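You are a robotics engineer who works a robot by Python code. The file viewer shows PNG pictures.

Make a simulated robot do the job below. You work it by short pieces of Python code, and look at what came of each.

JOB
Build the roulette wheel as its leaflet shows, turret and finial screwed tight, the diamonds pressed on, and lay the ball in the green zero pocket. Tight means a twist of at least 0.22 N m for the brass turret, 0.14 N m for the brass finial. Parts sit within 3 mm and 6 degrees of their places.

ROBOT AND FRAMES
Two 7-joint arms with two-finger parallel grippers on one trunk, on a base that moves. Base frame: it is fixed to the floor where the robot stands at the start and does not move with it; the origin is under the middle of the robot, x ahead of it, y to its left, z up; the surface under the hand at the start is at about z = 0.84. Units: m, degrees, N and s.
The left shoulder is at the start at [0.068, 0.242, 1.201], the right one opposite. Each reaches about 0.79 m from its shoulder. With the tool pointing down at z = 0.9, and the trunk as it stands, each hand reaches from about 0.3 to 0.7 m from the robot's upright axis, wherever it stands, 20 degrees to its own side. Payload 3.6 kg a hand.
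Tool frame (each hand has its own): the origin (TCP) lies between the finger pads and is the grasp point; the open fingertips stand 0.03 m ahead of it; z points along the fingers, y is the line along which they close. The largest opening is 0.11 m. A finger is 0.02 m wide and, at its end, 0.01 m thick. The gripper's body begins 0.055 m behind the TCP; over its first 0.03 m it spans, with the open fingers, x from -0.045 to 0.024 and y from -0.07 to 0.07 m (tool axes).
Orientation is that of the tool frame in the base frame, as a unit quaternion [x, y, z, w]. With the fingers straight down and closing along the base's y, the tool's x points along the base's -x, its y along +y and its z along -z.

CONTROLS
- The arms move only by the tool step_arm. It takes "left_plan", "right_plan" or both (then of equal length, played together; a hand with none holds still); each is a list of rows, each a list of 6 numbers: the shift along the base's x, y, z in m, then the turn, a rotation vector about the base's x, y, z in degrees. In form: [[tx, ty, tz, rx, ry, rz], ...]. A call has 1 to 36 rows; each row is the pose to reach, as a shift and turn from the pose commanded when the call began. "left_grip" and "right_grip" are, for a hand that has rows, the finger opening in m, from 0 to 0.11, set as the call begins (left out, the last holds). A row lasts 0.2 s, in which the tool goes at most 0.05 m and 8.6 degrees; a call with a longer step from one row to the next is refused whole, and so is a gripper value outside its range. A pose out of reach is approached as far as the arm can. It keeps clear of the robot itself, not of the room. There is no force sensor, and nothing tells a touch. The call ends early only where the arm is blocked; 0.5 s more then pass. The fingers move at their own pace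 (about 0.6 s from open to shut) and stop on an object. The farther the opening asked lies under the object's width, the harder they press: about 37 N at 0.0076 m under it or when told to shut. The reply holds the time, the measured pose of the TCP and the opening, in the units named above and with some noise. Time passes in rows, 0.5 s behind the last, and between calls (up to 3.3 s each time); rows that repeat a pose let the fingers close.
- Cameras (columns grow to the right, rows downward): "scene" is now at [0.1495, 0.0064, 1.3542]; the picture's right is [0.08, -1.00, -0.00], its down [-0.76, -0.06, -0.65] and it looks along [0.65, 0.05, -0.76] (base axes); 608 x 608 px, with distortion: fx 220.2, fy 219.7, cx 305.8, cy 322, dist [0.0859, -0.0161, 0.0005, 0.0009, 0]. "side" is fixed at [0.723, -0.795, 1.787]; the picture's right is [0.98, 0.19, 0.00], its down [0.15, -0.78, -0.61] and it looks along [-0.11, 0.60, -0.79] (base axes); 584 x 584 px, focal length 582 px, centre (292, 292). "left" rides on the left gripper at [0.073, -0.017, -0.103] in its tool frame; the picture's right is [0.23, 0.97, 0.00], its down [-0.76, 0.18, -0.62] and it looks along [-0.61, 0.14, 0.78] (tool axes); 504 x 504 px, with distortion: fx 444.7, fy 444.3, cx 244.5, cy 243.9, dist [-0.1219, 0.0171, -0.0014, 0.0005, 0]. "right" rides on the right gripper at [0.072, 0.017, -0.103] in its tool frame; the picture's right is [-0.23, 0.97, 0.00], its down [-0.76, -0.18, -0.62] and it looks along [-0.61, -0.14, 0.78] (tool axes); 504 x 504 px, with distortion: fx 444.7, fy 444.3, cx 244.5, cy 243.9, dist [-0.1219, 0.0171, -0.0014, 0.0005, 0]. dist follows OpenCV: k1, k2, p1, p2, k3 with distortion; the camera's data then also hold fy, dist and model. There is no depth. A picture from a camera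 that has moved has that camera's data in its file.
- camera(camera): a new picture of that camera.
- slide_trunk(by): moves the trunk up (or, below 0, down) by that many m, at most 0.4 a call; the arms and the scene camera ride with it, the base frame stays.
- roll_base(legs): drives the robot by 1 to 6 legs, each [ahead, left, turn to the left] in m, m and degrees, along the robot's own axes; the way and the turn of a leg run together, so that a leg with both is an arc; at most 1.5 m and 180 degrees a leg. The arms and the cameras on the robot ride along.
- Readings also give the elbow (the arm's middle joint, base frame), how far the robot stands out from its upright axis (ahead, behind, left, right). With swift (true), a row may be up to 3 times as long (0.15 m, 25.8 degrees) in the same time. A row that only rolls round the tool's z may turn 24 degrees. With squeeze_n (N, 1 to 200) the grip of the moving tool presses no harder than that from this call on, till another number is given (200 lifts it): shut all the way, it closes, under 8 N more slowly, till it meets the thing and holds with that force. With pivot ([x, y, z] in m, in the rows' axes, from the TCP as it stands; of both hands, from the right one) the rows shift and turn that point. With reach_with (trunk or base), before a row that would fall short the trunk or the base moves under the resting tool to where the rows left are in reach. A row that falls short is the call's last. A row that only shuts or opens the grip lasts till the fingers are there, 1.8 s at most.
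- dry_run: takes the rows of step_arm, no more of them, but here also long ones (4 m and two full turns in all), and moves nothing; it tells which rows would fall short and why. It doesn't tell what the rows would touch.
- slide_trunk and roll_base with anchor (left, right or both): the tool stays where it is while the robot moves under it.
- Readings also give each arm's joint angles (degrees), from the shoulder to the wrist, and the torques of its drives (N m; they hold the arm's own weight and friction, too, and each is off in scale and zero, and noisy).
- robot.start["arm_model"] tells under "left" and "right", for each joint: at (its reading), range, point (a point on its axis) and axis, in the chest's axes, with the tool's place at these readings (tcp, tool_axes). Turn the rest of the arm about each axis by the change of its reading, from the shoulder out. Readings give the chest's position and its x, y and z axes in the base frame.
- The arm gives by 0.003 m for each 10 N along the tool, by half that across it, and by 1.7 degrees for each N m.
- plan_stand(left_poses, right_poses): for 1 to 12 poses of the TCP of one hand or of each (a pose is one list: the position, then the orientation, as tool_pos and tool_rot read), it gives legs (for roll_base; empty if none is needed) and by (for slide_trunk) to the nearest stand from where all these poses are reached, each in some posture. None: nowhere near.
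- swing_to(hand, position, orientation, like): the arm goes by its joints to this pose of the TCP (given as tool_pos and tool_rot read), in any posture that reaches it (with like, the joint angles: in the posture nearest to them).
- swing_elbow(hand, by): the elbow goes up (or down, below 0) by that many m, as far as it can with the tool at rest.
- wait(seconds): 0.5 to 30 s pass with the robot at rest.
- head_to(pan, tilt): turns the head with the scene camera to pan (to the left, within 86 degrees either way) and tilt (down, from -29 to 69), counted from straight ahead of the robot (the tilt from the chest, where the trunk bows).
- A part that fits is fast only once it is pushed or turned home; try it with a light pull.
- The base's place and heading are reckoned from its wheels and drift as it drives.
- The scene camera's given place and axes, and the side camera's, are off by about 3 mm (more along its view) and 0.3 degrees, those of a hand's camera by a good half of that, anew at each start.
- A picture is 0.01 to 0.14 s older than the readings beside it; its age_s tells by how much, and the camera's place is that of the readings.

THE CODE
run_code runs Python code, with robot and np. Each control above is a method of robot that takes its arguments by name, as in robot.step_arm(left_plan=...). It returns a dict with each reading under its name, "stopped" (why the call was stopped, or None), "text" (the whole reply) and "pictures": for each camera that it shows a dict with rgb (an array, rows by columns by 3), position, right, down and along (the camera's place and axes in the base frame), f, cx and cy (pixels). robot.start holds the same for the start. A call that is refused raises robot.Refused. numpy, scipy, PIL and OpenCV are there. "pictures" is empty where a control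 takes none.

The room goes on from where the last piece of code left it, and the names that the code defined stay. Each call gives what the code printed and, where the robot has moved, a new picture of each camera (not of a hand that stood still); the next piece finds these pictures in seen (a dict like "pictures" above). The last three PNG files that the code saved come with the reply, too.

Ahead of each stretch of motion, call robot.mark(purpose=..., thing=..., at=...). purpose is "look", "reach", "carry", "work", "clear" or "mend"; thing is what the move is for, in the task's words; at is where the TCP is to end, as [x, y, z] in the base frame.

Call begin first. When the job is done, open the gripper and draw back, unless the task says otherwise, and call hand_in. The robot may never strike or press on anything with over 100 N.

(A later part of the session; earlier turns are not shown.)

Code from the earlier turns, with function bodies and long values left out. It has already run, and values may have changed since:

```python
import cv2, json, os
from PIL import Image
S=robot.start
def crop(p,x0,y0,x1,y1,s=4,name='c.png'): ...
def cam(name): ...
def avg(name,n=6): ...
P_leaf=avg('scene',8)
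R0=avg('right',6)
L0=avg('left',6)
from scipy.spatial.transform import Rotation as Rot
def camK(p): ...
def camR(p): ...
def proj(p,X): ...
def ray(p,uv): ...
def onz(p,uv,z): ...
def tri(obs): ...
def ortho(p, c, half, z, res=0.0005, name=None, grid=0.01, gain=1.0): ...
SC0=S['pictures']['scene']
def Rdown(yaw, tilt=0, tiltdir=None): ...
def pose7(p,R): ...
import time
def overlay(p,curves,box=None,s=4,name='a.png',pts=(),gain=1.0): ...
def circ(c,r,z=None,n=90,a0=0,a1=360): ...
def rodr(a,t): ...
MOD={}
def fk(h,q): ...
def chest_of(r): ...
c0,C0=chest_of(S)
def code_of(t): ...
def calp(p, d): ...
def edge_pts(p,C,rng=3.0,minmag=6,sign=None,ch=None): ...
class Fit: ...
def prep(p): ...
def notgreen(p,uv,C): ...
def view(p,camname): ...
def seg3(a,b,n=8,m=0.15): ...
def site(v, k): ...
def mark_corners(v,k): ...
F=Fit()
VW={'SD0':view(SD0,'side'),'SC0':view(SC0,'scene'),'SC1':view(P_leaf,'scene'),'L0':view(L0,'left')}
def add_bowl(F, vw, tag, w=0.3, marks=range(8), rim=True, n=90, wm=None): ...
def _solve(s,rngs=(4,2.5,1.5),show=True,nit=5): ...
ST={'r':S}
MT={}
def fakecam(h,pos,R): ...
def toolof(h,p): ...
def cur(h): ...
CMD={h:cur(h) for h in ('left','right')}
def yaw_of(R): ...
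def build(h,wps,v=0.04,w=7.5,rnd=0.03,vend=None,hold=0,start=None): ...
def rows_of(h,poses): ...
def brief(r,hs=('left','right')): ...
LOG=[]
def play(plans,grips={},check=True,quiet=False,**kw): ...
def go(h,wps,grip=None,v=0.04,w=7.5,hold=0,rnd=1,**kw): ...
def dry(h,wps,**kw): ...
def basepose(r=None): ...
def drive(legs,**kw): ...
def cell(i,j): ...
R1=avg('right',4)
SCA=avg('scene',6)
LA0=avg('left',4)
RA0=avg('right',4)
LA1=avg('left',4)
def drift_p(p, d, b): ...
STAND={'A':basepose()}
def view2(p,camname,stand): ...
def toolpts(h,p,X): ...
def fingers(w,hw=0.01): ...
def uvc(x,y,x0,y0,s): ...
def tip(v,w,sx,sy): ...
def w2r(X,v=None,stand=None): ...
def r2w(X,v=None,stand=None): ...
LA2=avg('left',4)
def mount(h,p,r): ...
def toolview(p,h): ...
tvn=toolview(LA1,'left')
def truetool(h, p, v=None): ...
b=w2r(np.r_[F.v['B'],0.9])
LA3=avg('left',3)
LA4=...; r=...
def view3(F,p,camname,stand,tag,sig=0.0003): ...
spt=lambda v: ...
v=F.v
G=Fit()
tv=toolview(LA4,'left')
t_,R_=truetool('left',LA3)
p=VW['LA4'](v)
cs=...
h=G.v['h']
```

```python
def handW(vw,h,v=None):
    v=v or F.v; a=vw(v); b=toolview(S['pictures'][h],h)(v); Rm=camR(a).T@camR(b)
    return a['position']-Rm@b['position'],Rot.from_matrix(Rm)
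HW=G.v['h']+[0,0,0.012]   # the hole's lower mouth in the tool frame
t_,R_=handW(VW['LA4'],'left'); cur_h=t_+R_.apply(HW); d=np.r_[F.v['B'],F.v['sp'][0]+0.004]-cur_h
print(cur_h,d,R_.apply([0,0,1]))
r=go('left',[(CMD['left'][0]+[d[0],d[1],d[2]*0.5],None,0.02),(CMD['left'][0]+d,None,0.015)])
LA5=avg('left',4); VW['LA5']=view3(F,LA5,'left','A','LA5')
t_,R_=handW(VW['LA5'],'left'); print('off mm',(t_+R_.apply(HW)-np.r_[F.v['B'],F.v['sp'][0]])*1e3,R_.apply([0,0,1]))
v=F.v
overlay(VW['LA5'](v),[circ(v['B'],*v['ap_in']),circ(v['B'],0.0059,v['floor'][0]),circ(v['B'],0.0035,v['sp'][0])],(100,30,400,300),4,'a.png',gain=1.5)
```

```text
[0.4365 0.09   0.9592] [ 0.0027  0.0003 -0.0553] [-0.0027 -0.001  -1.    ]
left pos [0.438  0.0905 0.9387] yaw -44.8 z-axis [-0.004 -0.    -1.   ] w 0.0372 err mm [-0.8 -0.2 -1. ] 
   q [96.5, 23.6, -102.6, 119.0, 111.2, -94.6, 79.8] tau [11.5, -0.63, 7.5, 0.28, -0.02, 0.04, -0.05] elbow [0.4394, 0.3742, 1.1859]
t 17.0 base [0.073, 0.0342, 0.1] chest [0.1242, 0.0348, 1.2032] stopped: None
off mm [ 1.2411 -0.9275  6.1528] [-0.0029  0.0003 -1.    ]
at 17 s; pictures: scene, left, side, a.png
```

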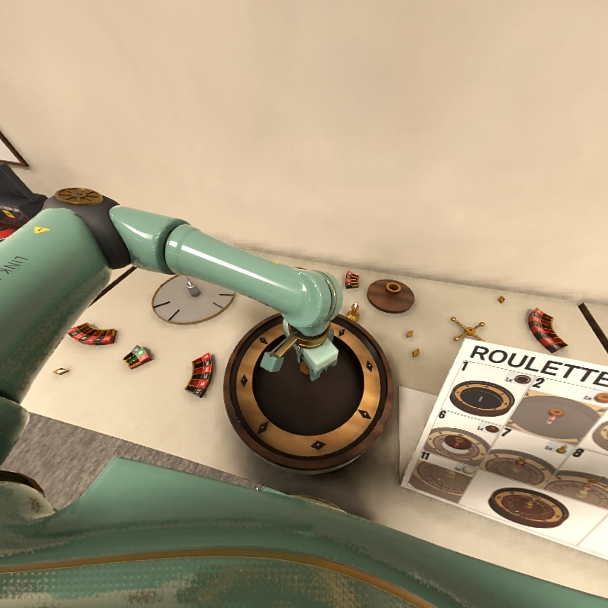

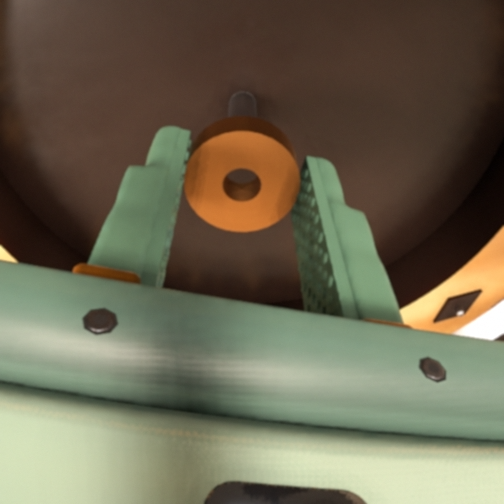

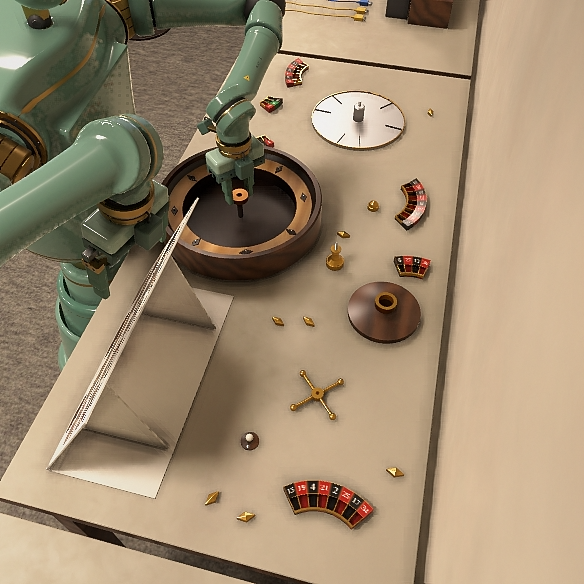

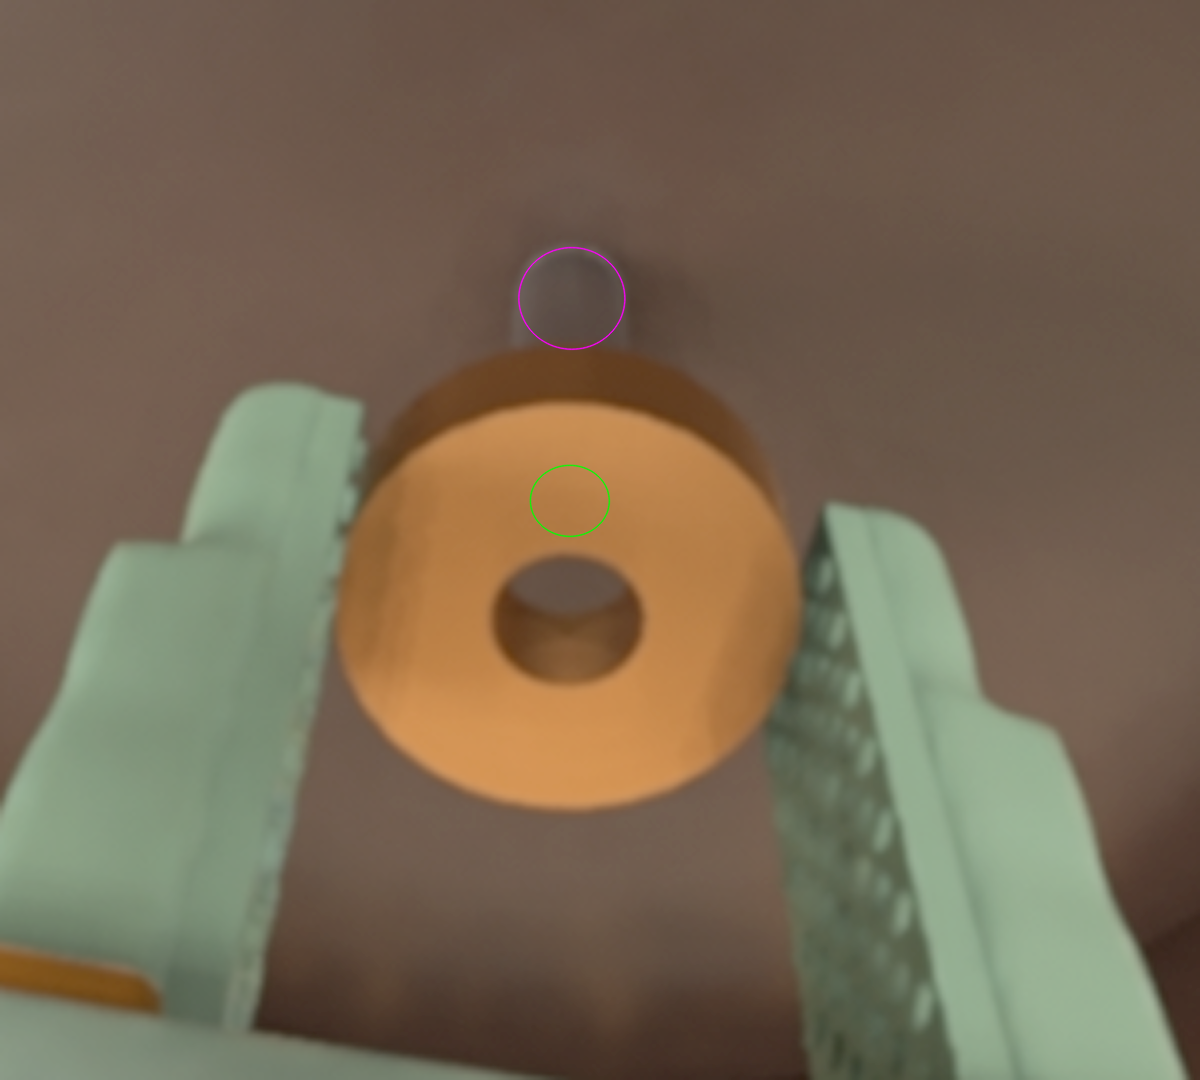

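```python
p=CMD['left'][0]+[-0.0012,0.0009,0]
r=go('left',[(p+[0,0,-0.002],None,0.003),(p+[0,0,-0.024],None,0.006)])
q=cam('left'); vw=view2(q,'left','A'); t_,R_=handW(vw,'left'); print('off mm',(t_+R_.apply(HW)-np.r_[F.v['B'],F.v['floor'][0]])*1e3,R_.apply([0,0,1]))
crop(q,140,60,340,260,4,'a.png')
```

```text
left pos [0.4367 0.0912 0.917 ] yaw -44.8 z-axis [-0.004 -0.    -1.   ] w 0.0372 err mm [-0.9 -0.4  1.3] 
   q [92.5, 23.7, -103.1, 118.1, 107.1, -94.4, 79.6] tau [11.74, -0.51, 7.52, 0.13, -0.04, -0.05, -0.1] elbow [0.436, 0.3754, 1.1676]
t 18.8 base [0.073, 0.0343, 0.1] chest [0.1226, 0.0334, 1.2046] stopped: None
off mm [ 1.1504  0.8695 32.1006] [-0.0021 -0.0004 -1.    ]
at 19 s; pictures: scene, left, side, a.png
```

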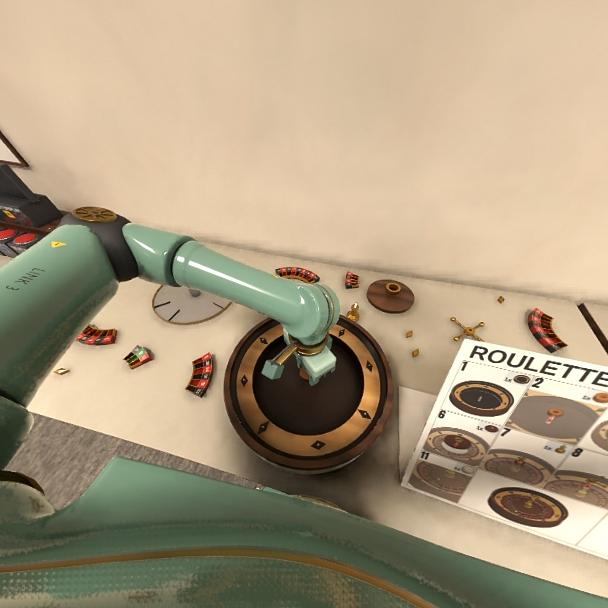

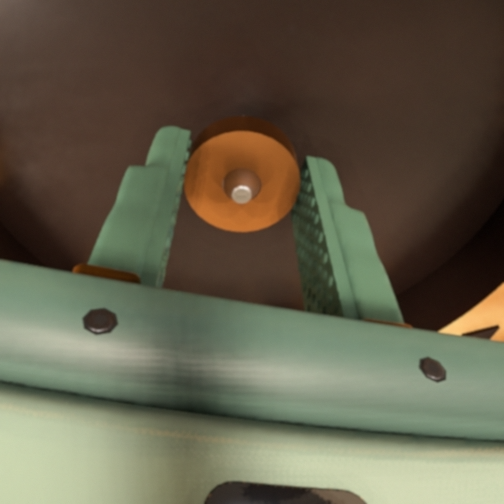

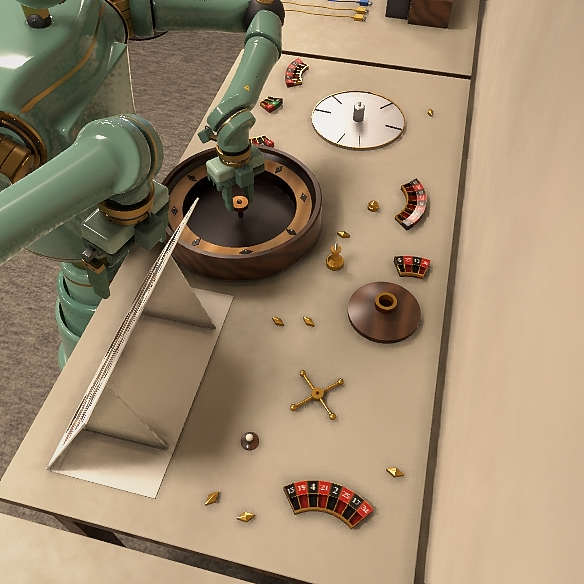

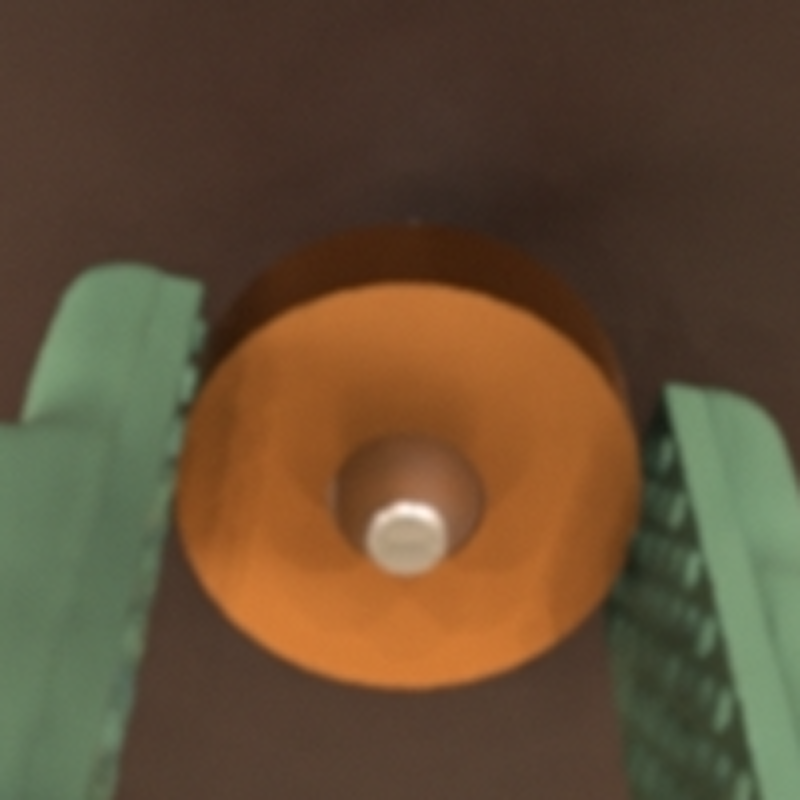

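```python
LA6=q; print('tip pred',proj(vw(F.v),spt(F.v)),'seen',uvc(406,544,140,60,4))
p=CMD['left'][0]+[-0.0004,-0.0004,0]
r=go('left',[(p+[0,0,-0.027],None,0.012),(p+[0,0,-0.0345],None,0.004)])
LA7=avg('left',3); vw=view2(LA7,'left','A'); t_,R_=handW(vw,'left'); print('off mm',(t_+R_.apply(HW)-np.r_[F.v['B'],F.v['floor'][0]])*1e3,R_.apply([0,0,1]))
print('tip pred',proj(vw(F.v),spt(F.v)))
crop(LA7,140,80,340,300,4,'a.png')
```

```text
tip pred [236.9165 191.7442] seen (241.125, 195.625)
left pos [0.4358 0.0916 0.8863] yaw -44.8 z-axis [-0.001 -0.002 -1.   ] w 0.0372 err mm [-1.4  0.4  5.1] 
   q [88.3, 23.3, -104.7, 115.7, 101.7, -92.5, 78.1] tau [9.32, -0.55, 4.74, 0.31, -0.24, 0.18, -0.04] elbow [0.4339, 0.3725, 1.1478]
t 20.1 base [0.0729, 0.0343, 0.1] chest [0.1224, 0.0342, 1.2045] stopped: None
off mm [-0.0928  0.5547  2.2854] [-0.0023 -0.0004 -1.    ]
tip pred [238.9043 254.624 ]
at 20 s; pictures: scene, left, side, a.png
```

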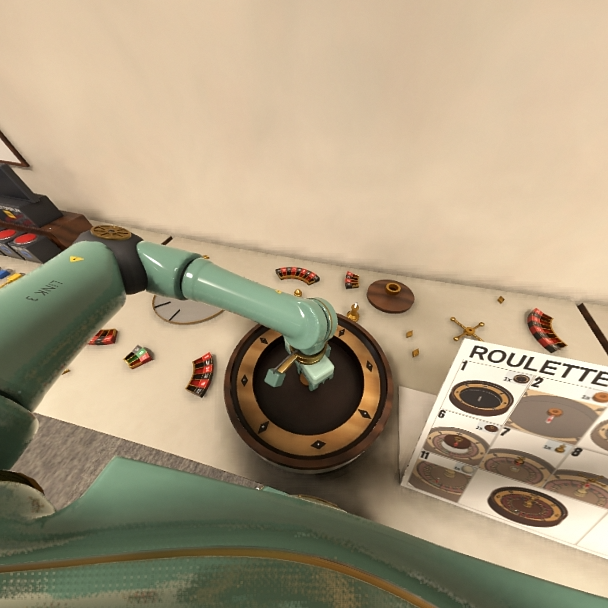

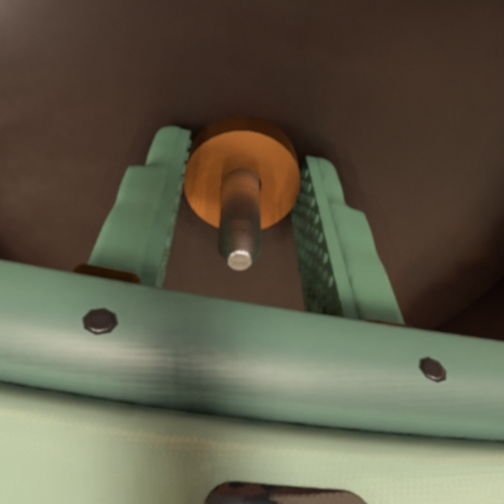

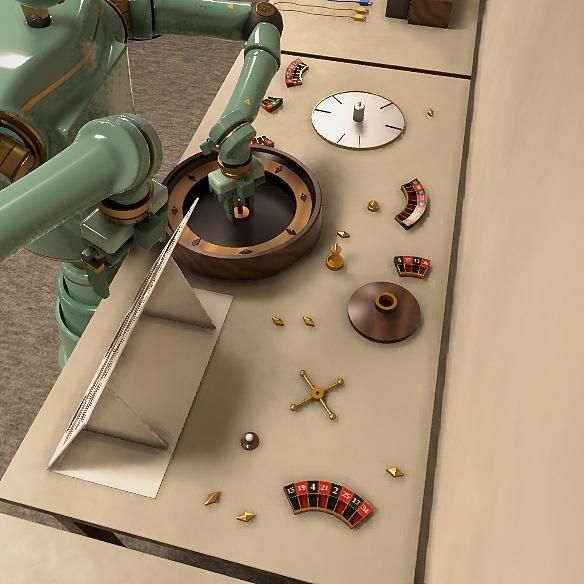

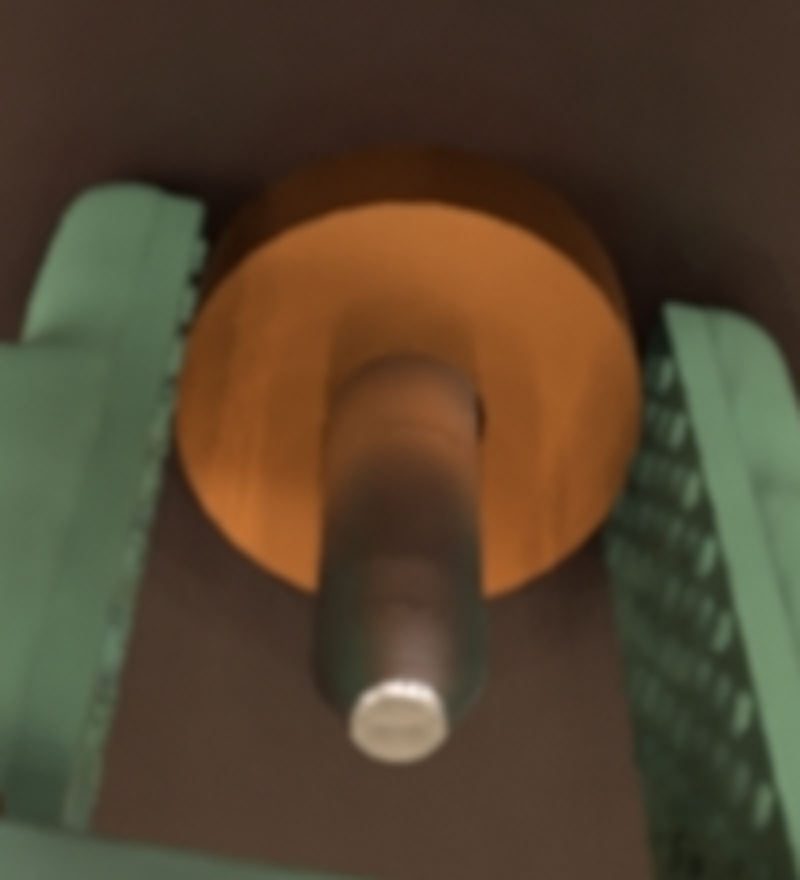

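```python
def jac(h,q):
    p,R,P,A=fk(h,q); return p,R,P,A,np.r_[np.cross(A,p-P).T,A.T]
def swivel(P):
    s,e,w=P[1],P[3],P[5]; a=(w-s)/np.linalg.norm(w-s); up=np.array([0,0,1.]); up=up-a*(a@up); up/=np.linalg.norm(up)
    side=np.cross(up,a); d=e-s; return np.degrees(np.arctan2(d@side,d@up))
def ik_step(h,q,pt,Rt,Wt=None,it=30,null=None):
    q=np.array(q,float); Wt=np.ones(7) if Wt is None else Wt; m=MOD[h]
    for i in range(it):
        p,R,P,A,J=jac(h,q); e=np.r_[pt-p,Rot.from_matrix(Rt@R.T).as_rotvec()]
        if np.abs(e).max()<2e-5 and (null is None or i>3): break
        Wi=np.diag(1/Wt); Jp=Wi@J.T@np.linalg.inv(J@Wi@J.T+1e-5*np.eye(6)); dq=Jp@e
        if null is not None and i<3: dq+=(np.eye(7)-Jp@J)@null(q)
        s=np.abs(dq).max(); dq*=min(1,0.3/max(s,1e-9)); q=np.clip(q+np.degrees(dq),m['lo'],m['hi'])
    return q,np.abs(e[:3]).max()+np.abs(e[3:]).max()*0.2
def track(h,q,poses,chest,**kw):
    c,C=chest; out=[]
    for p,R in poses:
        q,e=ik_step(h,q,C.T@(p-c),C.T@R.as_matrix(),**kw); out.append((q,e))
    return out
ch=chest_of(LOG[1])
st=(np.array(LOG[1]['left_tool_pos']),Rot.from_quat(LOG[1]['left_tool_rot'])); q=LOG[1]['left_joint angles']
for L in LOG[2:]:
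    en=(np.array(L['left_tool_pos']),Rot.from_quat(L['left_tool_rot']))
    o=track('left',q,build('left',[en],v=0.02,start=st),ch)
    print(o[-1][0].round(1),np.array(L['left_joint angles']),round(swivel(fk('left',o[-1][0])[2]),1),round(swivel(fk('left',L['left_joint angles'])[2]),1))
    st=en;q=L['left_joint angles']
v=F.v; W_={k:f(v) for k,f in VW.items()}
print('stud top',tri([(W_['SD0'],uvc(477,177,300,80,8)),(W_['SCA'],(187.3,276.8))]))
overlay(W_['SCA'],[circ((0.654,0.502,0.845),0.1225),circ((0.654,0.502,0.842),0.015),circ((0.654,0.502,0.892),0.015)],(145,255,245,335),10,'a.png',pts=[(0.654,0.502,0.907)])
overlay(W_['SD0'],[circ((0.654,0.502,0.845),0.1225),circ((0.654,0.502,0.842),0.015),circ((0.654,0.502,0.892),0.015)],(305,80,415,160),10,'b.png',pts=[(0.654,0.502,0.907)])
```

```text
[ 96.3  31.1 -97.2  61.5 123.3 -99.4  60.9] [ 96.8  31.5 -97.8  61.9 123.7 -99.2  60.7] 84.0 83.5
[ 86.1  23.7 -96.8  44.6 116.7 -88.8  47.6] [ 85.8  24.  -95.6  45.2 116.  -89.5  48.2] 83.5 84.6
[ 85.6  23.8 -95.6  44.8 115.7 -89.2  48. ] [ 85.8  24.3 -95.6  45.8 115.6 -89.2  48.5] 84.6 84.6
[103.4  24.2 -99.5 121.1 120.6 -97.3  81.1] [103.7  24.2 -99.3 121.4 121.  -97.5  81.5] 77.6 77.6
[  95.7   23.5 -102.3  118.5  111.   -95.1   79.8] [  96.5   23.6 -102.6  119.   111.2  -94.6   79.8] 80.0 79.5
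[  93.2   23.2 -103.8  117.6  107.1  -93.4   79.1] [  92.5   23.7 -103.1  118.1  107.1  -94.4   79.6] 80.4 81.2
[  88.2   23.2 -104.5  115.8  101.6  -92.7   78.4] [  88.3   23.3 -104.7  115.7  101.7  -92.5   78.1] 82.5 82.3
stud top (array([0.6572, 0.4957, 0.9054]), [array([ 0.98, -2.62]), array([1.71, 1.94])])
at 20 s; pictures: a.png, b.png
```

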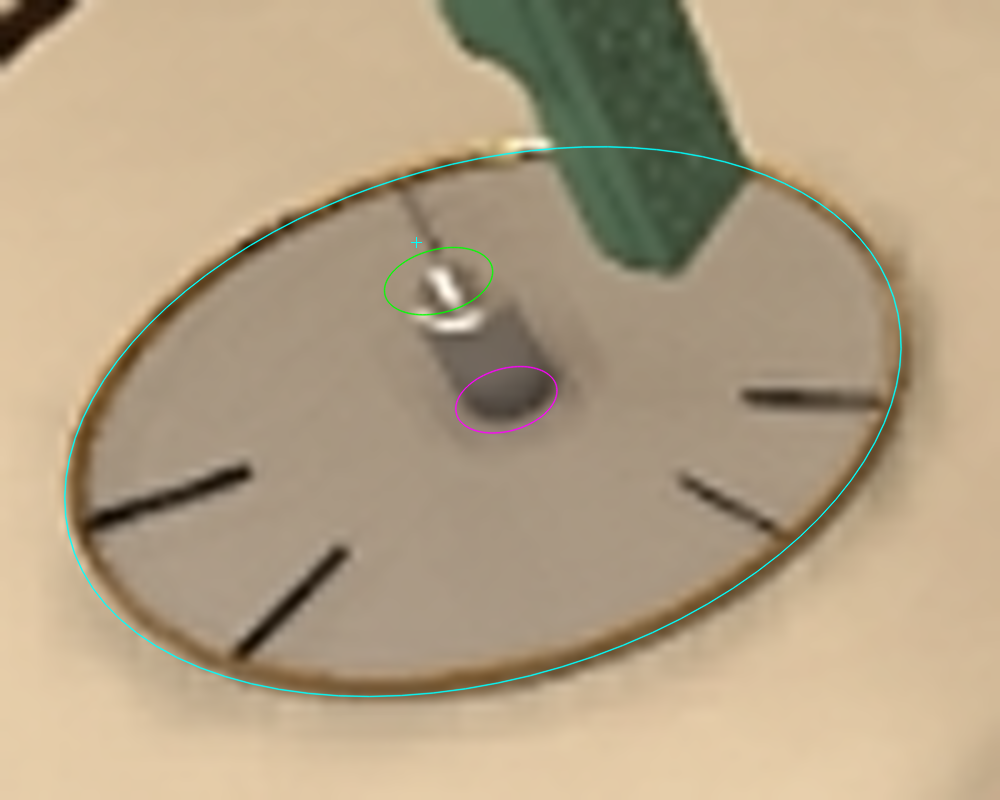

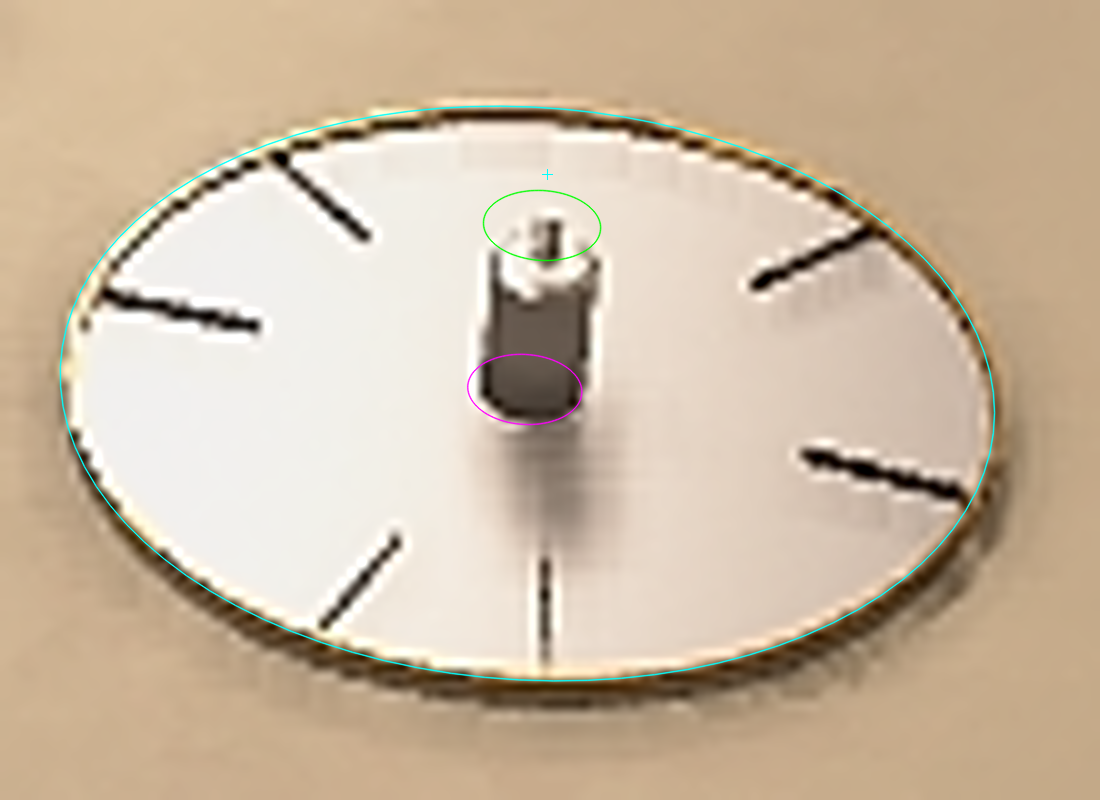

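```python
CH0=(np.array([0.051,0.0,1.2043]),C0)
def chest_at(b,dz=0.0):
    Rz=Rot.from_euler('z',b[2],degrees=True).as_matrix(); return np.array([b[0],b[1],dz])+Rz@CH0[0],Rz@CH0[1]
TL=np.array([0.43,-0.117,1.103]);BL=np.array([0.283,-0.113,0.84]);BR=np.array([0.258,-0.527,0.84]);TR=TL+BR-BL
_a,_b=np.meshgrid(np.linspace(0,1,43),np.linspace(0,1,31))
LEAF=(BL+_a[...,None]*(BR-BL)+_b[...,None]*(TL-BL)).reshape(-1,3)
for fy in (0.2,0.8):
    f0=BL+fy*(BR-BL); f1=f0+[0.185,-0.01,0]; f2=f0+(TL-BL)*0.85
    for a in np.linspace(0,1,15):
        for b_ in np.linspace(0,1-a,max(2,int(15*(1-a)))): LEAF=np.r_[LEAF,[f0+a*(f1-f0)+b_*(f2-f0)]]
from scipy.spatial import cKDTree
KD=cKDTree(LEAF)
def spheres(h,q,chest,w=0.06):
    p,R,P,A=fk(h,q); c,C=chest; sg=-1 if h=='left' else 1; out=[];nm=[]
    for t in np.linspace(0,1,7): out.append(np.r_[P[1]+(P[3]-P[1])*t,0.068 if t in(0,1) else 0.06]); nm.append('upper')
    for t in np.linspace(0.15,1,8): out.append(np.r_[P[3]+(P[5]-P[3])*t,0.058-0.014*t]); nm.append('fore')
    T=[(0,0,-0.19,0.052),(0,0,-0.15,0.048),(0,0,-0.12,0.048)]+[(-0.008,y,z,0.03) for y in(-0.045,0,0.045) for z in(-0.1,-0.075)]+[(0.087,sg*0.02,-0.12,0.03),(0.10,sg*0.023,-0.137,0.03)]
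    for x in T: out.append(np.r_[p+R@x[:3],x[3]]); nm.append('hand')
    for s in(-1,1):
        for z in (-0.04,-0.01,0.02): out.append(np.r_[p+R@[0,s*(w/2+0.008),z],0.014]); nm.append('finger')
    out=np.array(out); out[:,:3]=c+out[:,:3]@C.T; return out,nm
def wallx(y): return 0.900+0.052*y
def clear(h,q,chest,w=0.06):
    s,nm=spheres(h,q,chest,w); d=KD.query(s[:,:3])[0]-s[:,3]; i=d.argmin(); dw=(wallx(s[:,1])-s[:,0]-s[:,3]).min()
    arm=np.array([n in('upper','fore') for n in nm]); dz=(s[arm,2]-s[arm,3]).min()-0.93
    return d[i],nm[i],dw,dz
def ik_sw(h,q,pt,Rt,sw,it=60):
    q=np.array(q,float); m=MOD[h]
    for i in range(it):
        p,R,P,A,J=jac(h,q); s0=swivel(P); g=np.zeros(7)
        for j in range(4):
            qq=q.copy(); qq[j]+=0.01; g[j]=((swivel(fk(h,qq)[2])-s0+180)%360-180)/0.01
        e=np.r_[pt-p,Rot.from_matrix(Rt@R.T).as_rotvec(),0.2*np.radians((sw-s0+180)%360-180)]
        if np.abs(e).max()<1e-4: break
        JJ=np.r_[J,[0.2*g]]; dq=JJ.T@np.linalg.solve(JJ@JJ.T+1e-4*np.eye(7),e); dq*=min(1,0.3/np.abs(dq).max()); q=q+np.degrees(dq)
    return q,np.abs(e).max()
def margin(h,q): m=MOD[h]; d=np.minimum(q-m['lo'],m['hi']-q); return d.min(),d.argmin()+1
def scan(h,b,dz,pos,R,q0,sws):
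    ch=chest_at(b,dz); c,C=ch; q=q0
    for sw in sws:
        q,e=ik_sw(h,q,C.T@(np.array(pos)-c),C.T@R.as_matrix(),sw); cl=clear(h,q,ch)
        print('  sw',sw,q.round(0),'err %.3f'%e,'marg %.0f j%d'%margin(h,q),'leaf %.3f %s wall %.3f low %.2f'%cl)
qr=np.array([95,30,-100,60,-120,100,-60.])
print(swivel(fk('right',ST['r']['right_joint angles'])[2]),ST['r']['right_joint angles'])
for b,dz in (((0.07,-0.13,25),0),((0.07,-0.13,25),0.06),((0.075,-0.12,55),0.03),((0.075,-0.12,55),0.08)):
    print(b,dz,'S8'); scan('right',b,dz,(0.72,-0.49,0.873),Rdown(-5),qr,(-80,-60,-40,-25))
```

```text
-96.25376697520068 [152.4, 72.8, -119.0, 114.6, -112.3, 144.3, -172.7]
(0.07, -0.13, 25) 0 S8
  sw -80 [  79.   75.  -93.   67. -110.   81. -181.] err 0.000 marg -9 j7 leaf 0.009 upper wall 0.103 low 0.09
  sw -60 [ 111.   70. -140.   67.  -87.   68. -179.] err 0.000 marg -7 j7 leaf 0.045 upper wall 0.103 low 0.09
  sw -40 [ 122.   60. -167.   67.  -62.   56. -183.] err 0.000 marg -20 j3 leaf 0.066 upper wall 0.103 low 0.09
  sw -25 [ 123.   52. -181.   67.  -42.   50. -191.] err 0.000 marg -34 j3 leaf 0.074 upper wall 0.103 low 0.09
(0.07, -0.13, 25) 0.06 S8
  sw -80 [  64.   69.  -82.   59. -109.   75. -182.] err 0.000 marg -10 j7 leaf 0.034 upper wall 0.103 low 0.09
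  sw -60 [  89.   67. -122.   59.  -87.   63. -180.] err 0.000 marg -8 j7 leaf 0.071 upper wall 0.103 low 0.09
  sw -40 [ 103.   60. -153.   59.  -62.   53. -184.] err 0.000 marg -12 j7 leaf 0.092 upper wall 0.103 low 0.09
  sw -25 [ 107.   53. -170.   59.  -41.   47. -191.] err 0.000 marg -23 j3 leaf 0.102 upper wall 0.103 low 0.09
(0.075, -0.12, 55) 0.03 S8
  sw -80 [ 109.  122. -125.   69. -108.   76. -193.] err 0.000 marg -21 j7 leaf 0.029 upper wall 0.103 low 0.09
  sw -60 [  91.  116. -126.   69.  -86.   62. -191.] err 0.000 marg -19 j7 leaf 0.067 upper wall 0.103 low 0.09
  sw -40 [  67.  110. -121.   69.  -61.   50. -196.] err 0.000 marg -24 j7 leaf 0.083 upper wall 0.103 low 0.09
  sw -25 [  44.  106. -111.   69.  -38.   44. -205.] err 0.000 marg -33 j7 leaf 0.087 upper wall 0.103 low 0.09
(0.075, -0.12, 55) 0.08 S8
  sw -80 [ 121.  121. -138.   62. -108.   71. -194.] err 0.000 marg -22 j7 leaf 0.050 upper wall 0.103 low 0.09
  sw -60 [ 107.  114. -143.   62.  -85.   58. -193.] err 0.000 marg -21 j7 leaf 0.092 upper wall 0.103 low 0.09
  sw -40 [  90.  106. -144.   62.  -60.   48. -198.] err 0.000 marg -26 j7 leaf 0.112 upper wall 0.103 low 0.09
  sw -25 [  68.  100. -136.   62.  -37.   42. -206.] err 0.000 marg -34 j7 leaf 0.118 upper wall 0.102 low 0.09
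at 20 s; pictures: none, as the robot has not moved
```

```python
p=CMD['left'][0]
robot.mark(purpose="clear", thing="washer", at=list(p+[0,0,0.085]))
r=go('left',[(p+[0,0,0.004],None,0.003),(p+[0,0,0.02],None,0.012)],grip=0.058,squeeze_n=200,quiet=True)
w=w2r([0.654,0.502,0.88])
robot.mark(purpose="reach", thing="rotor", at=[w[0],w[1],0.88])
r=go('left',[(p+[0.005,0.005,0.10],None),([0.53,0.27,1.0],Rdown(-25)),([w[0]-0.012,w[1],0.99],Rdown(0))],v=0.045)
LA8=avg('left',4); SCA2=avg('scene',4); SD1=avg('side',4)
Image.fromarray(cv2.resize(LA8['rgb'][:340],None,fx=2.5,fy=2.5,interpolation=cv2.INTER_CUBIC)).save('a.png')
```

```text
left pos [0.6379 0.5044 0.9891] yaw -0.2 z-axis [-0.    -0.006 -1.   ] w 0.0584 err mm [-2.1  1.5 -0.9] 
   q [98.2, 54.2, -95.2, 61.3, 125.3, -103.7, 39.4] tau [12.65, 0.15, 6.47, -0.55, -0.09, 0.05, -0.05] elbow [0.3484, 0.5127, 1.2004]
t 25.3 base [0.0729, 0.0342, 0.1] chest [0.1238, 0.0338, 1.2024] stopped: None
at 25 s; pictures: scene, left, side, a.png
```

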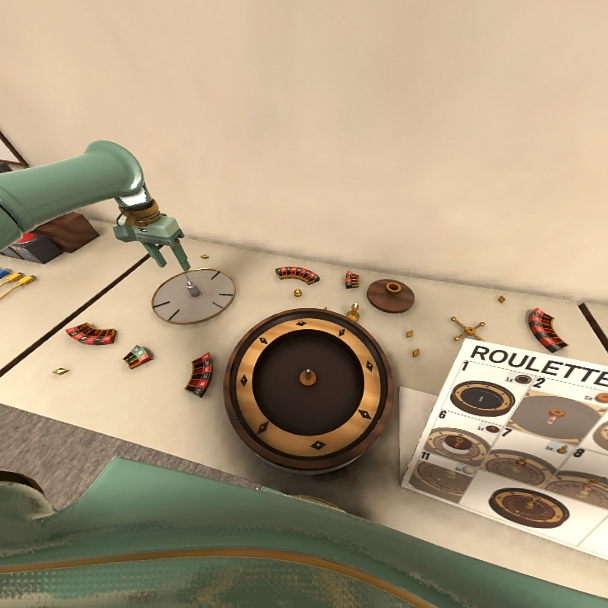

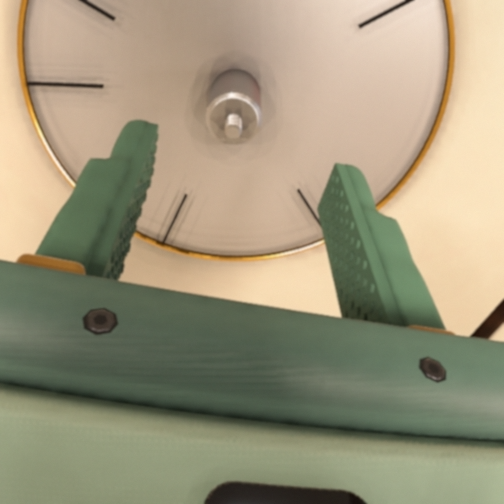

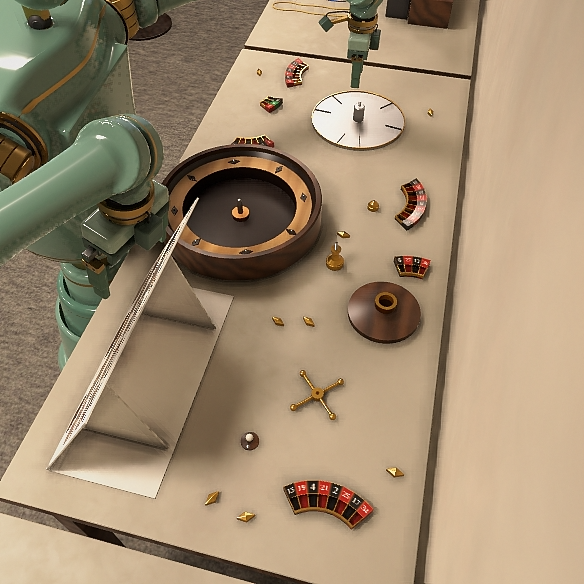

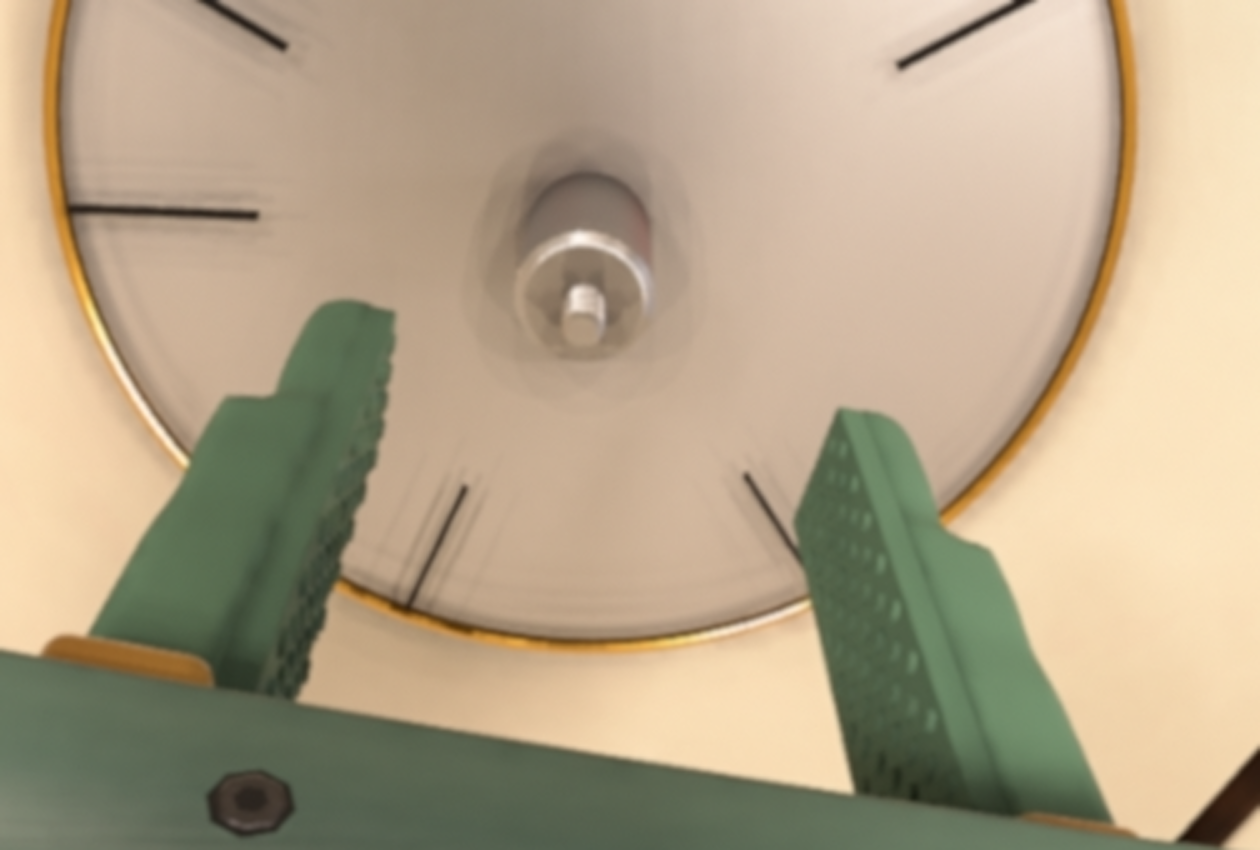

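```python
class Spy(dict):
    def __init__(s,*a): super().__init__(*a); s.used=set()
    def __getitem__(s,k): s.used.add(k); return dict.__getitem__(s,k)
def _obsres(o,v,p,fs):
    if o['k']=='e': r=((proj(p,o['fn'](v)[o['idx']])-o['uv'])*o['N']).sum(1) if len(o['idx']) else np.zeros(0)
    else: r=(proj(p,o['fn'](v))-o['uv']).ravel()
    return r
def _solve(s,rngs=(4,2.5,1.5),show=True,nit=4):
    for o in s.obs:
        if 'dep' not in o:
            sp=Spy(s.v); o['view'](sp); o['vdep']=set(sp.used); sp=Spy(s.v); o['fn'](sp); o['dep']=o['vdep']|sp.used
    def allres(obs,fs,base=None,name=None):
        cache={} if base is None else dict(base); out=[]
        if name is not None:
            for o in obs:
                if name in o['vdep']: cache.pop(id(o['view']),None)
        for o in obs:
            k=id(o['view'])
            if k not in cache: cache[k]=o['view'](s.v)
            out.append(_obsres(o,s.v,cache[k],fs))
        return out,cache
    for rg in rngs:
        s.find(rg); fs=max(0.5,rg/3)
        for it in range(nit):
            r0,cache=allres(s.obs,fs); off=np.r_[0,np.cumsum([len(r) for r in r0])]; R=np.concatenate(r0)
            wt=np.concatenate([np.full(len(r),o['w']/0.5) for r,o in zip(r0,s.obs)])/np.sqrt(1+(R/(fs*(1 if it else 2)))**2)
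            x=s.pack(); J=np.zeros((len(R),len(x))); Pm=np.zeros(len(x)); Pw=np.zeros(len(x)); j=0
            for n in s.free:
                ids=[i for i,o in enumerate(s.obs) if n in o['dep']]; ob=[s.obs[i] for i in ids]
                for a in range(len(s.v[n])):
                    if ob:
                        s.v[n][a]+=1e-6; r1,_=allres(ob,fs,cache,n); s.v[n][a]-=1e-6
                        for i,rr in zip(ids,r1): J[off[i]:off[i+1],j]=(rr-r0[i])/1e-6
                    if n in s.prior: m,sg=s.prior[n]; Pm[j]=m[a]; Pw[j]=1/sg[a if len(sg)>1 else 0]
                    j+=1
            Jw=J*wt[:,None]; H=Jw.T@Jw+np.diag(Pw**2)+np.eye(len(x))*1e-2; g=Jw.T@(R*wt)+Pw**2*(x-Pm)
            dx=-np.linalg.solve(H,g); s.unpack(x+dx)
            if dx@H@dx<0.05: break
    s.cov=np.linalg.inv(H); sd=np.sqrt(np.diag(s.cov)); i=0; s.sd={}
    for n in s.free:
        k=len(s.v[n]); s.sd[n]=sd[i:i+k]; i+=k
        if show is True or (show and n in show): print(n,s.v[n],'+-',s.sd[n])
    return s.v
Fit.solve=_solve
def _report(s,only=None):
    agg={}
    for o,r in zip(s.obs,s.res(parts=True)):
        if only is None or o['tag'].startswith(only): agg.setdefault(o['tag'],[]).append(r)
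    for t,rs in agg.items():
        r=np.concatenate(rs)
        if len(r): print(' %s n%d %.2f/%+.2f'%(t,len(r),np.median(np.abs(r)),np.median(r)),end=';')
    print()
Fit.report=_report
def view3(F,p,camname,stand,tag,sig=0.0006):
    prep(p); F.par('n_'+tag,np.zeros(6),[0.0008]*3+[sig]*3)
    if stand is None: return lambda v: calp(p,v['c_'+camname]+v['n_'+tag])
    return lambda v: drift_p(calp(p,v['c_'+camname]+v['n_'+tag]),v['d_'+stand],STAND[stand])
for tag,(p,c,st) in dict(SC0=(SC0,'scene',None),SC1=(P_leaf,'scene',None),L0=(L0,'left',None),R0=(R0,'right',None),R1=(R1,'right',None),SCA=(SCA,'scene','A'),LA0=(LA0,'left','A'),LA1=(LA1,'left','A'),LA2=(LA2,'left','A'),LA4=(LA4,'left','A'),LA5=(LA5,'left','A'),LA6=(LA6,'left','A'),LA7=(LA7,'left','A'),LA8=(LA8,'left','A'),SCA2=(SCA2,'scene','A'),RA0=(RA0,'right','A')).items():
    new=view3(F,p,c,st,tag); old=VW.get(tag)
    for o in F.obs:
        if o['view'] is old: o['view']=new; o.pop('dep',None)
    VW[tag]=new
F.point(VW['LA6'],spt,uvc(406,544,140,60,4),tag='sp'); F.point(VW['LA7'],spt,uvc(398,728,140,80,4),tag='sp')
add_bowl(F,VW['LA5'],'LA5',marks=[0],rim=False,n=180); add_bowl(F,VW['SCA2'],'SCA2',marks=[])
RIB=np.array([0,3,11,15,24,30])*-360/37.
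F.par('rot',[0.654,0.502]); F.par('rim_r',[0.1215,0.008]); F.par('rphi',[-82.]); F.par('ribr',[0.076,0.007]); F.par('hub',[0.014,0.004,0.044,0.056])
for n in ('rr','rib0'): F.free.remove(n)
F.obs=[o for o in F.obs if o['tag']!='rib']
def rib_end(v,k,c='rot',z0=None,ph='rphi'):
    a=np.radians(v[ph][0]+RIB[k]); z=(v['tab'][0] if z0 is None else z0(v))+v['ribr'][1]
    return np.array([v[c][0]+v['ribr'][0]*np.cos(a),v[c][1]+v['ribr'][0]*np.sin(a),z])
for k,(x,y) in {0:(258,215),1:(287,47),3:(898,67),4:(746,474),5:(465,485)}.items(): F.point(VW['LA8'],lambda v,k=k:rib_end(v,k),uvc(x,y,0,0,2.5),w=0.4,tag='rib8')
F.point(VW['LA1'],lambda v:rib_end(v,0),uvc(1383,383,100,0,3.5),w=0.4,tag='rib1')
for k,(x,y) in {0:(545,556),1:(398,538),2:(258,323),3:(368,236),4:(754,283),5:(803,453)}.items(): F.point(VW['SD0'],lambda v,k=k:rib_end(v,k),uvc(x,y,305,80,10),w=0.5,tag='ribS')
for k,(x,y) in {0:(742,395),1:(681,478),2:(346,549),3:(250,470)}.items(): F.point(VW['SCA'],lambda v,k=k:rib_end(v,k),uvc(x,y,145,255,10),w=0.5,tag='ribA')
stud=lambda v:np.r_[v['rot'],v['tab'][0]+v['hub'][3]]
F.point(VW['LA8'],stud,uvc(582,328,0,0,2.5),tag='stud'); F.point(VW['SD0'],stud,uvc(547,222,305,80,10),w=0.6,tag='stud');F.point(VW['SCA'],stud,uvc(438,274,145,255,10),w=0.6,tag='stud')
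F.par('hub',[0.014,0.004,0.044,0.056],[0.002,0.001,0.005,0.005]);F.par('rim_r',[0.1215,0.008],[0.003,0.002]); F.par('ribr',[0.076,0.007],[0.005,0.002])
t0=time.time()
F.solve((2,),show=('rot','rphi','ribr','hub')); print(time.time()-t0)
v=F.v
def rotor_curves(v,c,z0,ph):
    o=[circ(c,v['rim_r'][0],z0+v['rim_r'][1]),circ(c,v['hub'][0],z0+v['hub'][1]),circ(c,v['hub'][0],z0+v['hub'][2]),circ(c,0.004,z0+v['hub'][3])]
    for k in range(6):
        a=np.radians(ph+RIB[k]); o.append(np.array([[c[0]+r*np.cos(a),c[1]+r*np.sin(a),z0+v['ribr'][1]] for r in (v['ribr'][0],0.118)]))
    return o
overlay(VW['LA8'](v),rotor_curves(v,v['rot'],v['tab'][0],v['rphi'][0]),(0,0,480,280),3,'a.png')
```

```text
rot [0.6538 0.5012] +- [0.0013 0.0011]
rphi [-81.1684] +- [0.2671]
ribr [0.0748 0.0068] +- [0.0004 0.0012]
hub [0.014  0.004  0.044  0.0573] +- [0.002  0.001  0.005  0.0014]
5.023442506790161
at 25 s; pictures: a.png
```

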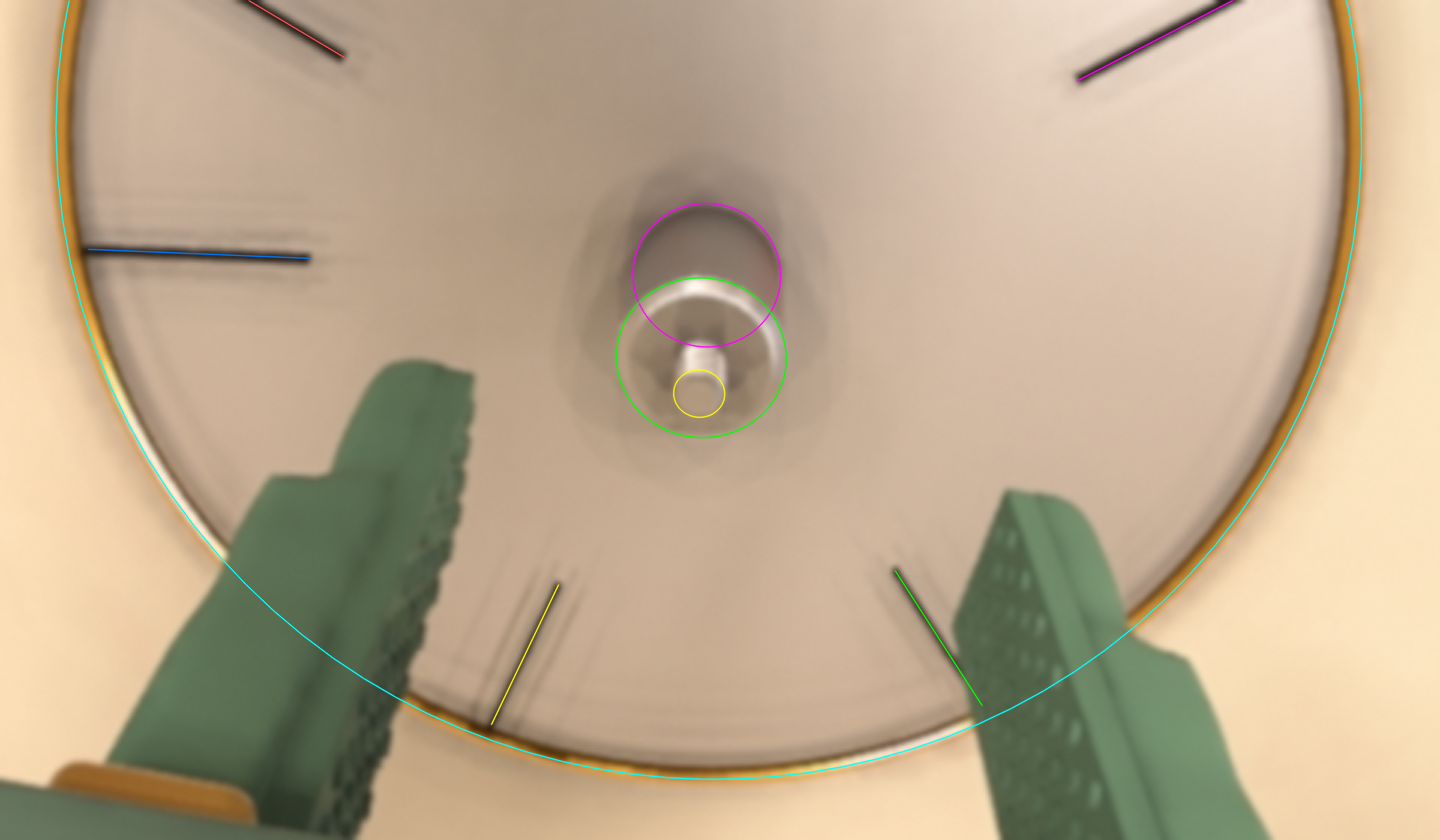

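```python
F.v['rim_r'][0]=0.122
YB=np.array([0.3,0.3,-1.0])   # brass against table or plate
for k,a0,a1 in (('LA8',-140,140),('LA1',-130,0),('LA2',-100,-30)):
    F.edge(VW[k],lambda v,a0=a0,a1=a1:circ(v['rot'],v['rim_r'][0],v['tab'][0]+v['rim_r'][1],n=60,a0=a0,a1=a1),w=0.3,minmag=8,mask=notgreen,tag='rim'+k)
F.edge(VW['LA8'],lambda v:circ(v['rot'],v['hub'][0],v['tab'][0]+v['hub'][1],n=12,a0=130,a1=230),w=0.4,minmag=5,tag='rimhub')
F.solve((1.5,1.2),show=('c_left','e_left','d_A','B','ap_in','ap_out','sp','floor','tab','rot','rphi','ribr','hub','rim_r','n_LA8')); F.report(('rim','rib','stud','sp'))
v=F.v
t_,R_=handW(VW['LA8'],'left'); tg=np.r_[v['rot'],v['tab'][0]+0.004+0.012+0.03]; d=tg-t_; print(t_,tg,CMD['left'][0]+d, w2r(tg))
```

```text
c_left [ 0.0006  0.002  -0.0004  0.0007  0.0002  0.0013] +- [0.0013 0.0013 0.0012 0.0005 0.0006 0.0008]
B [0.4379 0.0903] +- [0.0008 0.0007]
ap_in [0.1248 0.8865] +- [0.0003 0.0011]
ap_out [0.1576 0.891 ] +- [0.0003 0.0011]
d_A [ 0.0003 -0.0009 -0.0009] +- [0.0006 0.0009 0.0019]
tab [0.8397] +- [0.0014]
rot [0.654  0.5011] +- [0.0013 0.0011]
e_left [-0.      0.0002 -0.0001  0.0003  0.0001  0.    ] +- [0.001  0.001  0.0009 0.0004 0.0004 0.0005]
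sp [0.9023 0.0035] +- [0.0012 0.0001]
floor [0.8531] +- [0.0013]
n_LA8 [-0.0001 -0.0001 -0.     -0.0001  0.0001 -0.0001] +- [0.0008 0.0008 0.0008 0.0005 0.0004 0.0006]
rim_r [0.1224 0.0078] +- [0.0004 0.001 ]
rphi [-81.1838] +- [0.2679]
ribr [0.0748 0.0069] +- [0.0004 0.001 ]
hub [0.0136 0.0041 0.044  0.0575] +- [0.0004 0.001  0.005  0.0012]
 sp n12 0.09/-0.03; rib8 n10 0.16/-0.05; rib1 n2 0.16/+0.01; ribS n12 0.15/+0.11; ribA n8 0.13/+0.05; stud n6 0.22/-0.04; rimLA8 n30 0.37/-0.07; rimLA1 n48 0.12/+0.01; rimLA2 n36 0.14/+0.03; rimhub n13 0.09/-0.00;
[0.6388 0.5033 0.99  ] [0.654  0.5011 0.8857] [0.6551 0.5008 0.8857] [0.6532 0.5025 0.8857]
at 25 s; pictures: none, as the robot has not moved
```

```python
tg_=np.array([0.6545,0.5012,0.8855])
r=go('left',[(tg_+[0,0,0.055],None,0.03),(tg_,None,0.025)],grip=0.05)
LA9=avg('left',3); VW['LA9']=view3(F,LA9,'left','A','LA9'); v=F.v
t_,R_=handW(VW['LA9'],'left'); print(R_.inv().apply(np.r_[v['rot'],v['tab'][0]]-t_))
overlay(VW['LA9'](v),rotor_curves(v,v['rot'],v['tab'][0],v['rphi'][0]),(0,0,504,320),2.5,'a.png')
```

```text
left pos [0.6529 0.5004 0.8858] yaw -0.2 z-axis [-0.    -0.004 -1.   ] w 0.0506 err mm [-1.6 -0.8  0.3] 
   q [86.6, 46.3, -96.2, 48.4, 119.9, -88.3, 27.7] tau [13.98, 2.0, 5.34, -0.72, -0.1, 0.07, 0.03] elbow [0.3733, 0.4796, 1.1502]
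t 26.9 base [0.073, 0.0342, 0.1] chest [0.1239, 0.0336, 1.2025] stopped: None
[-0.0002  0.0013  0.0441]
at 27 s; pictures: scene, left, side, a.png
```

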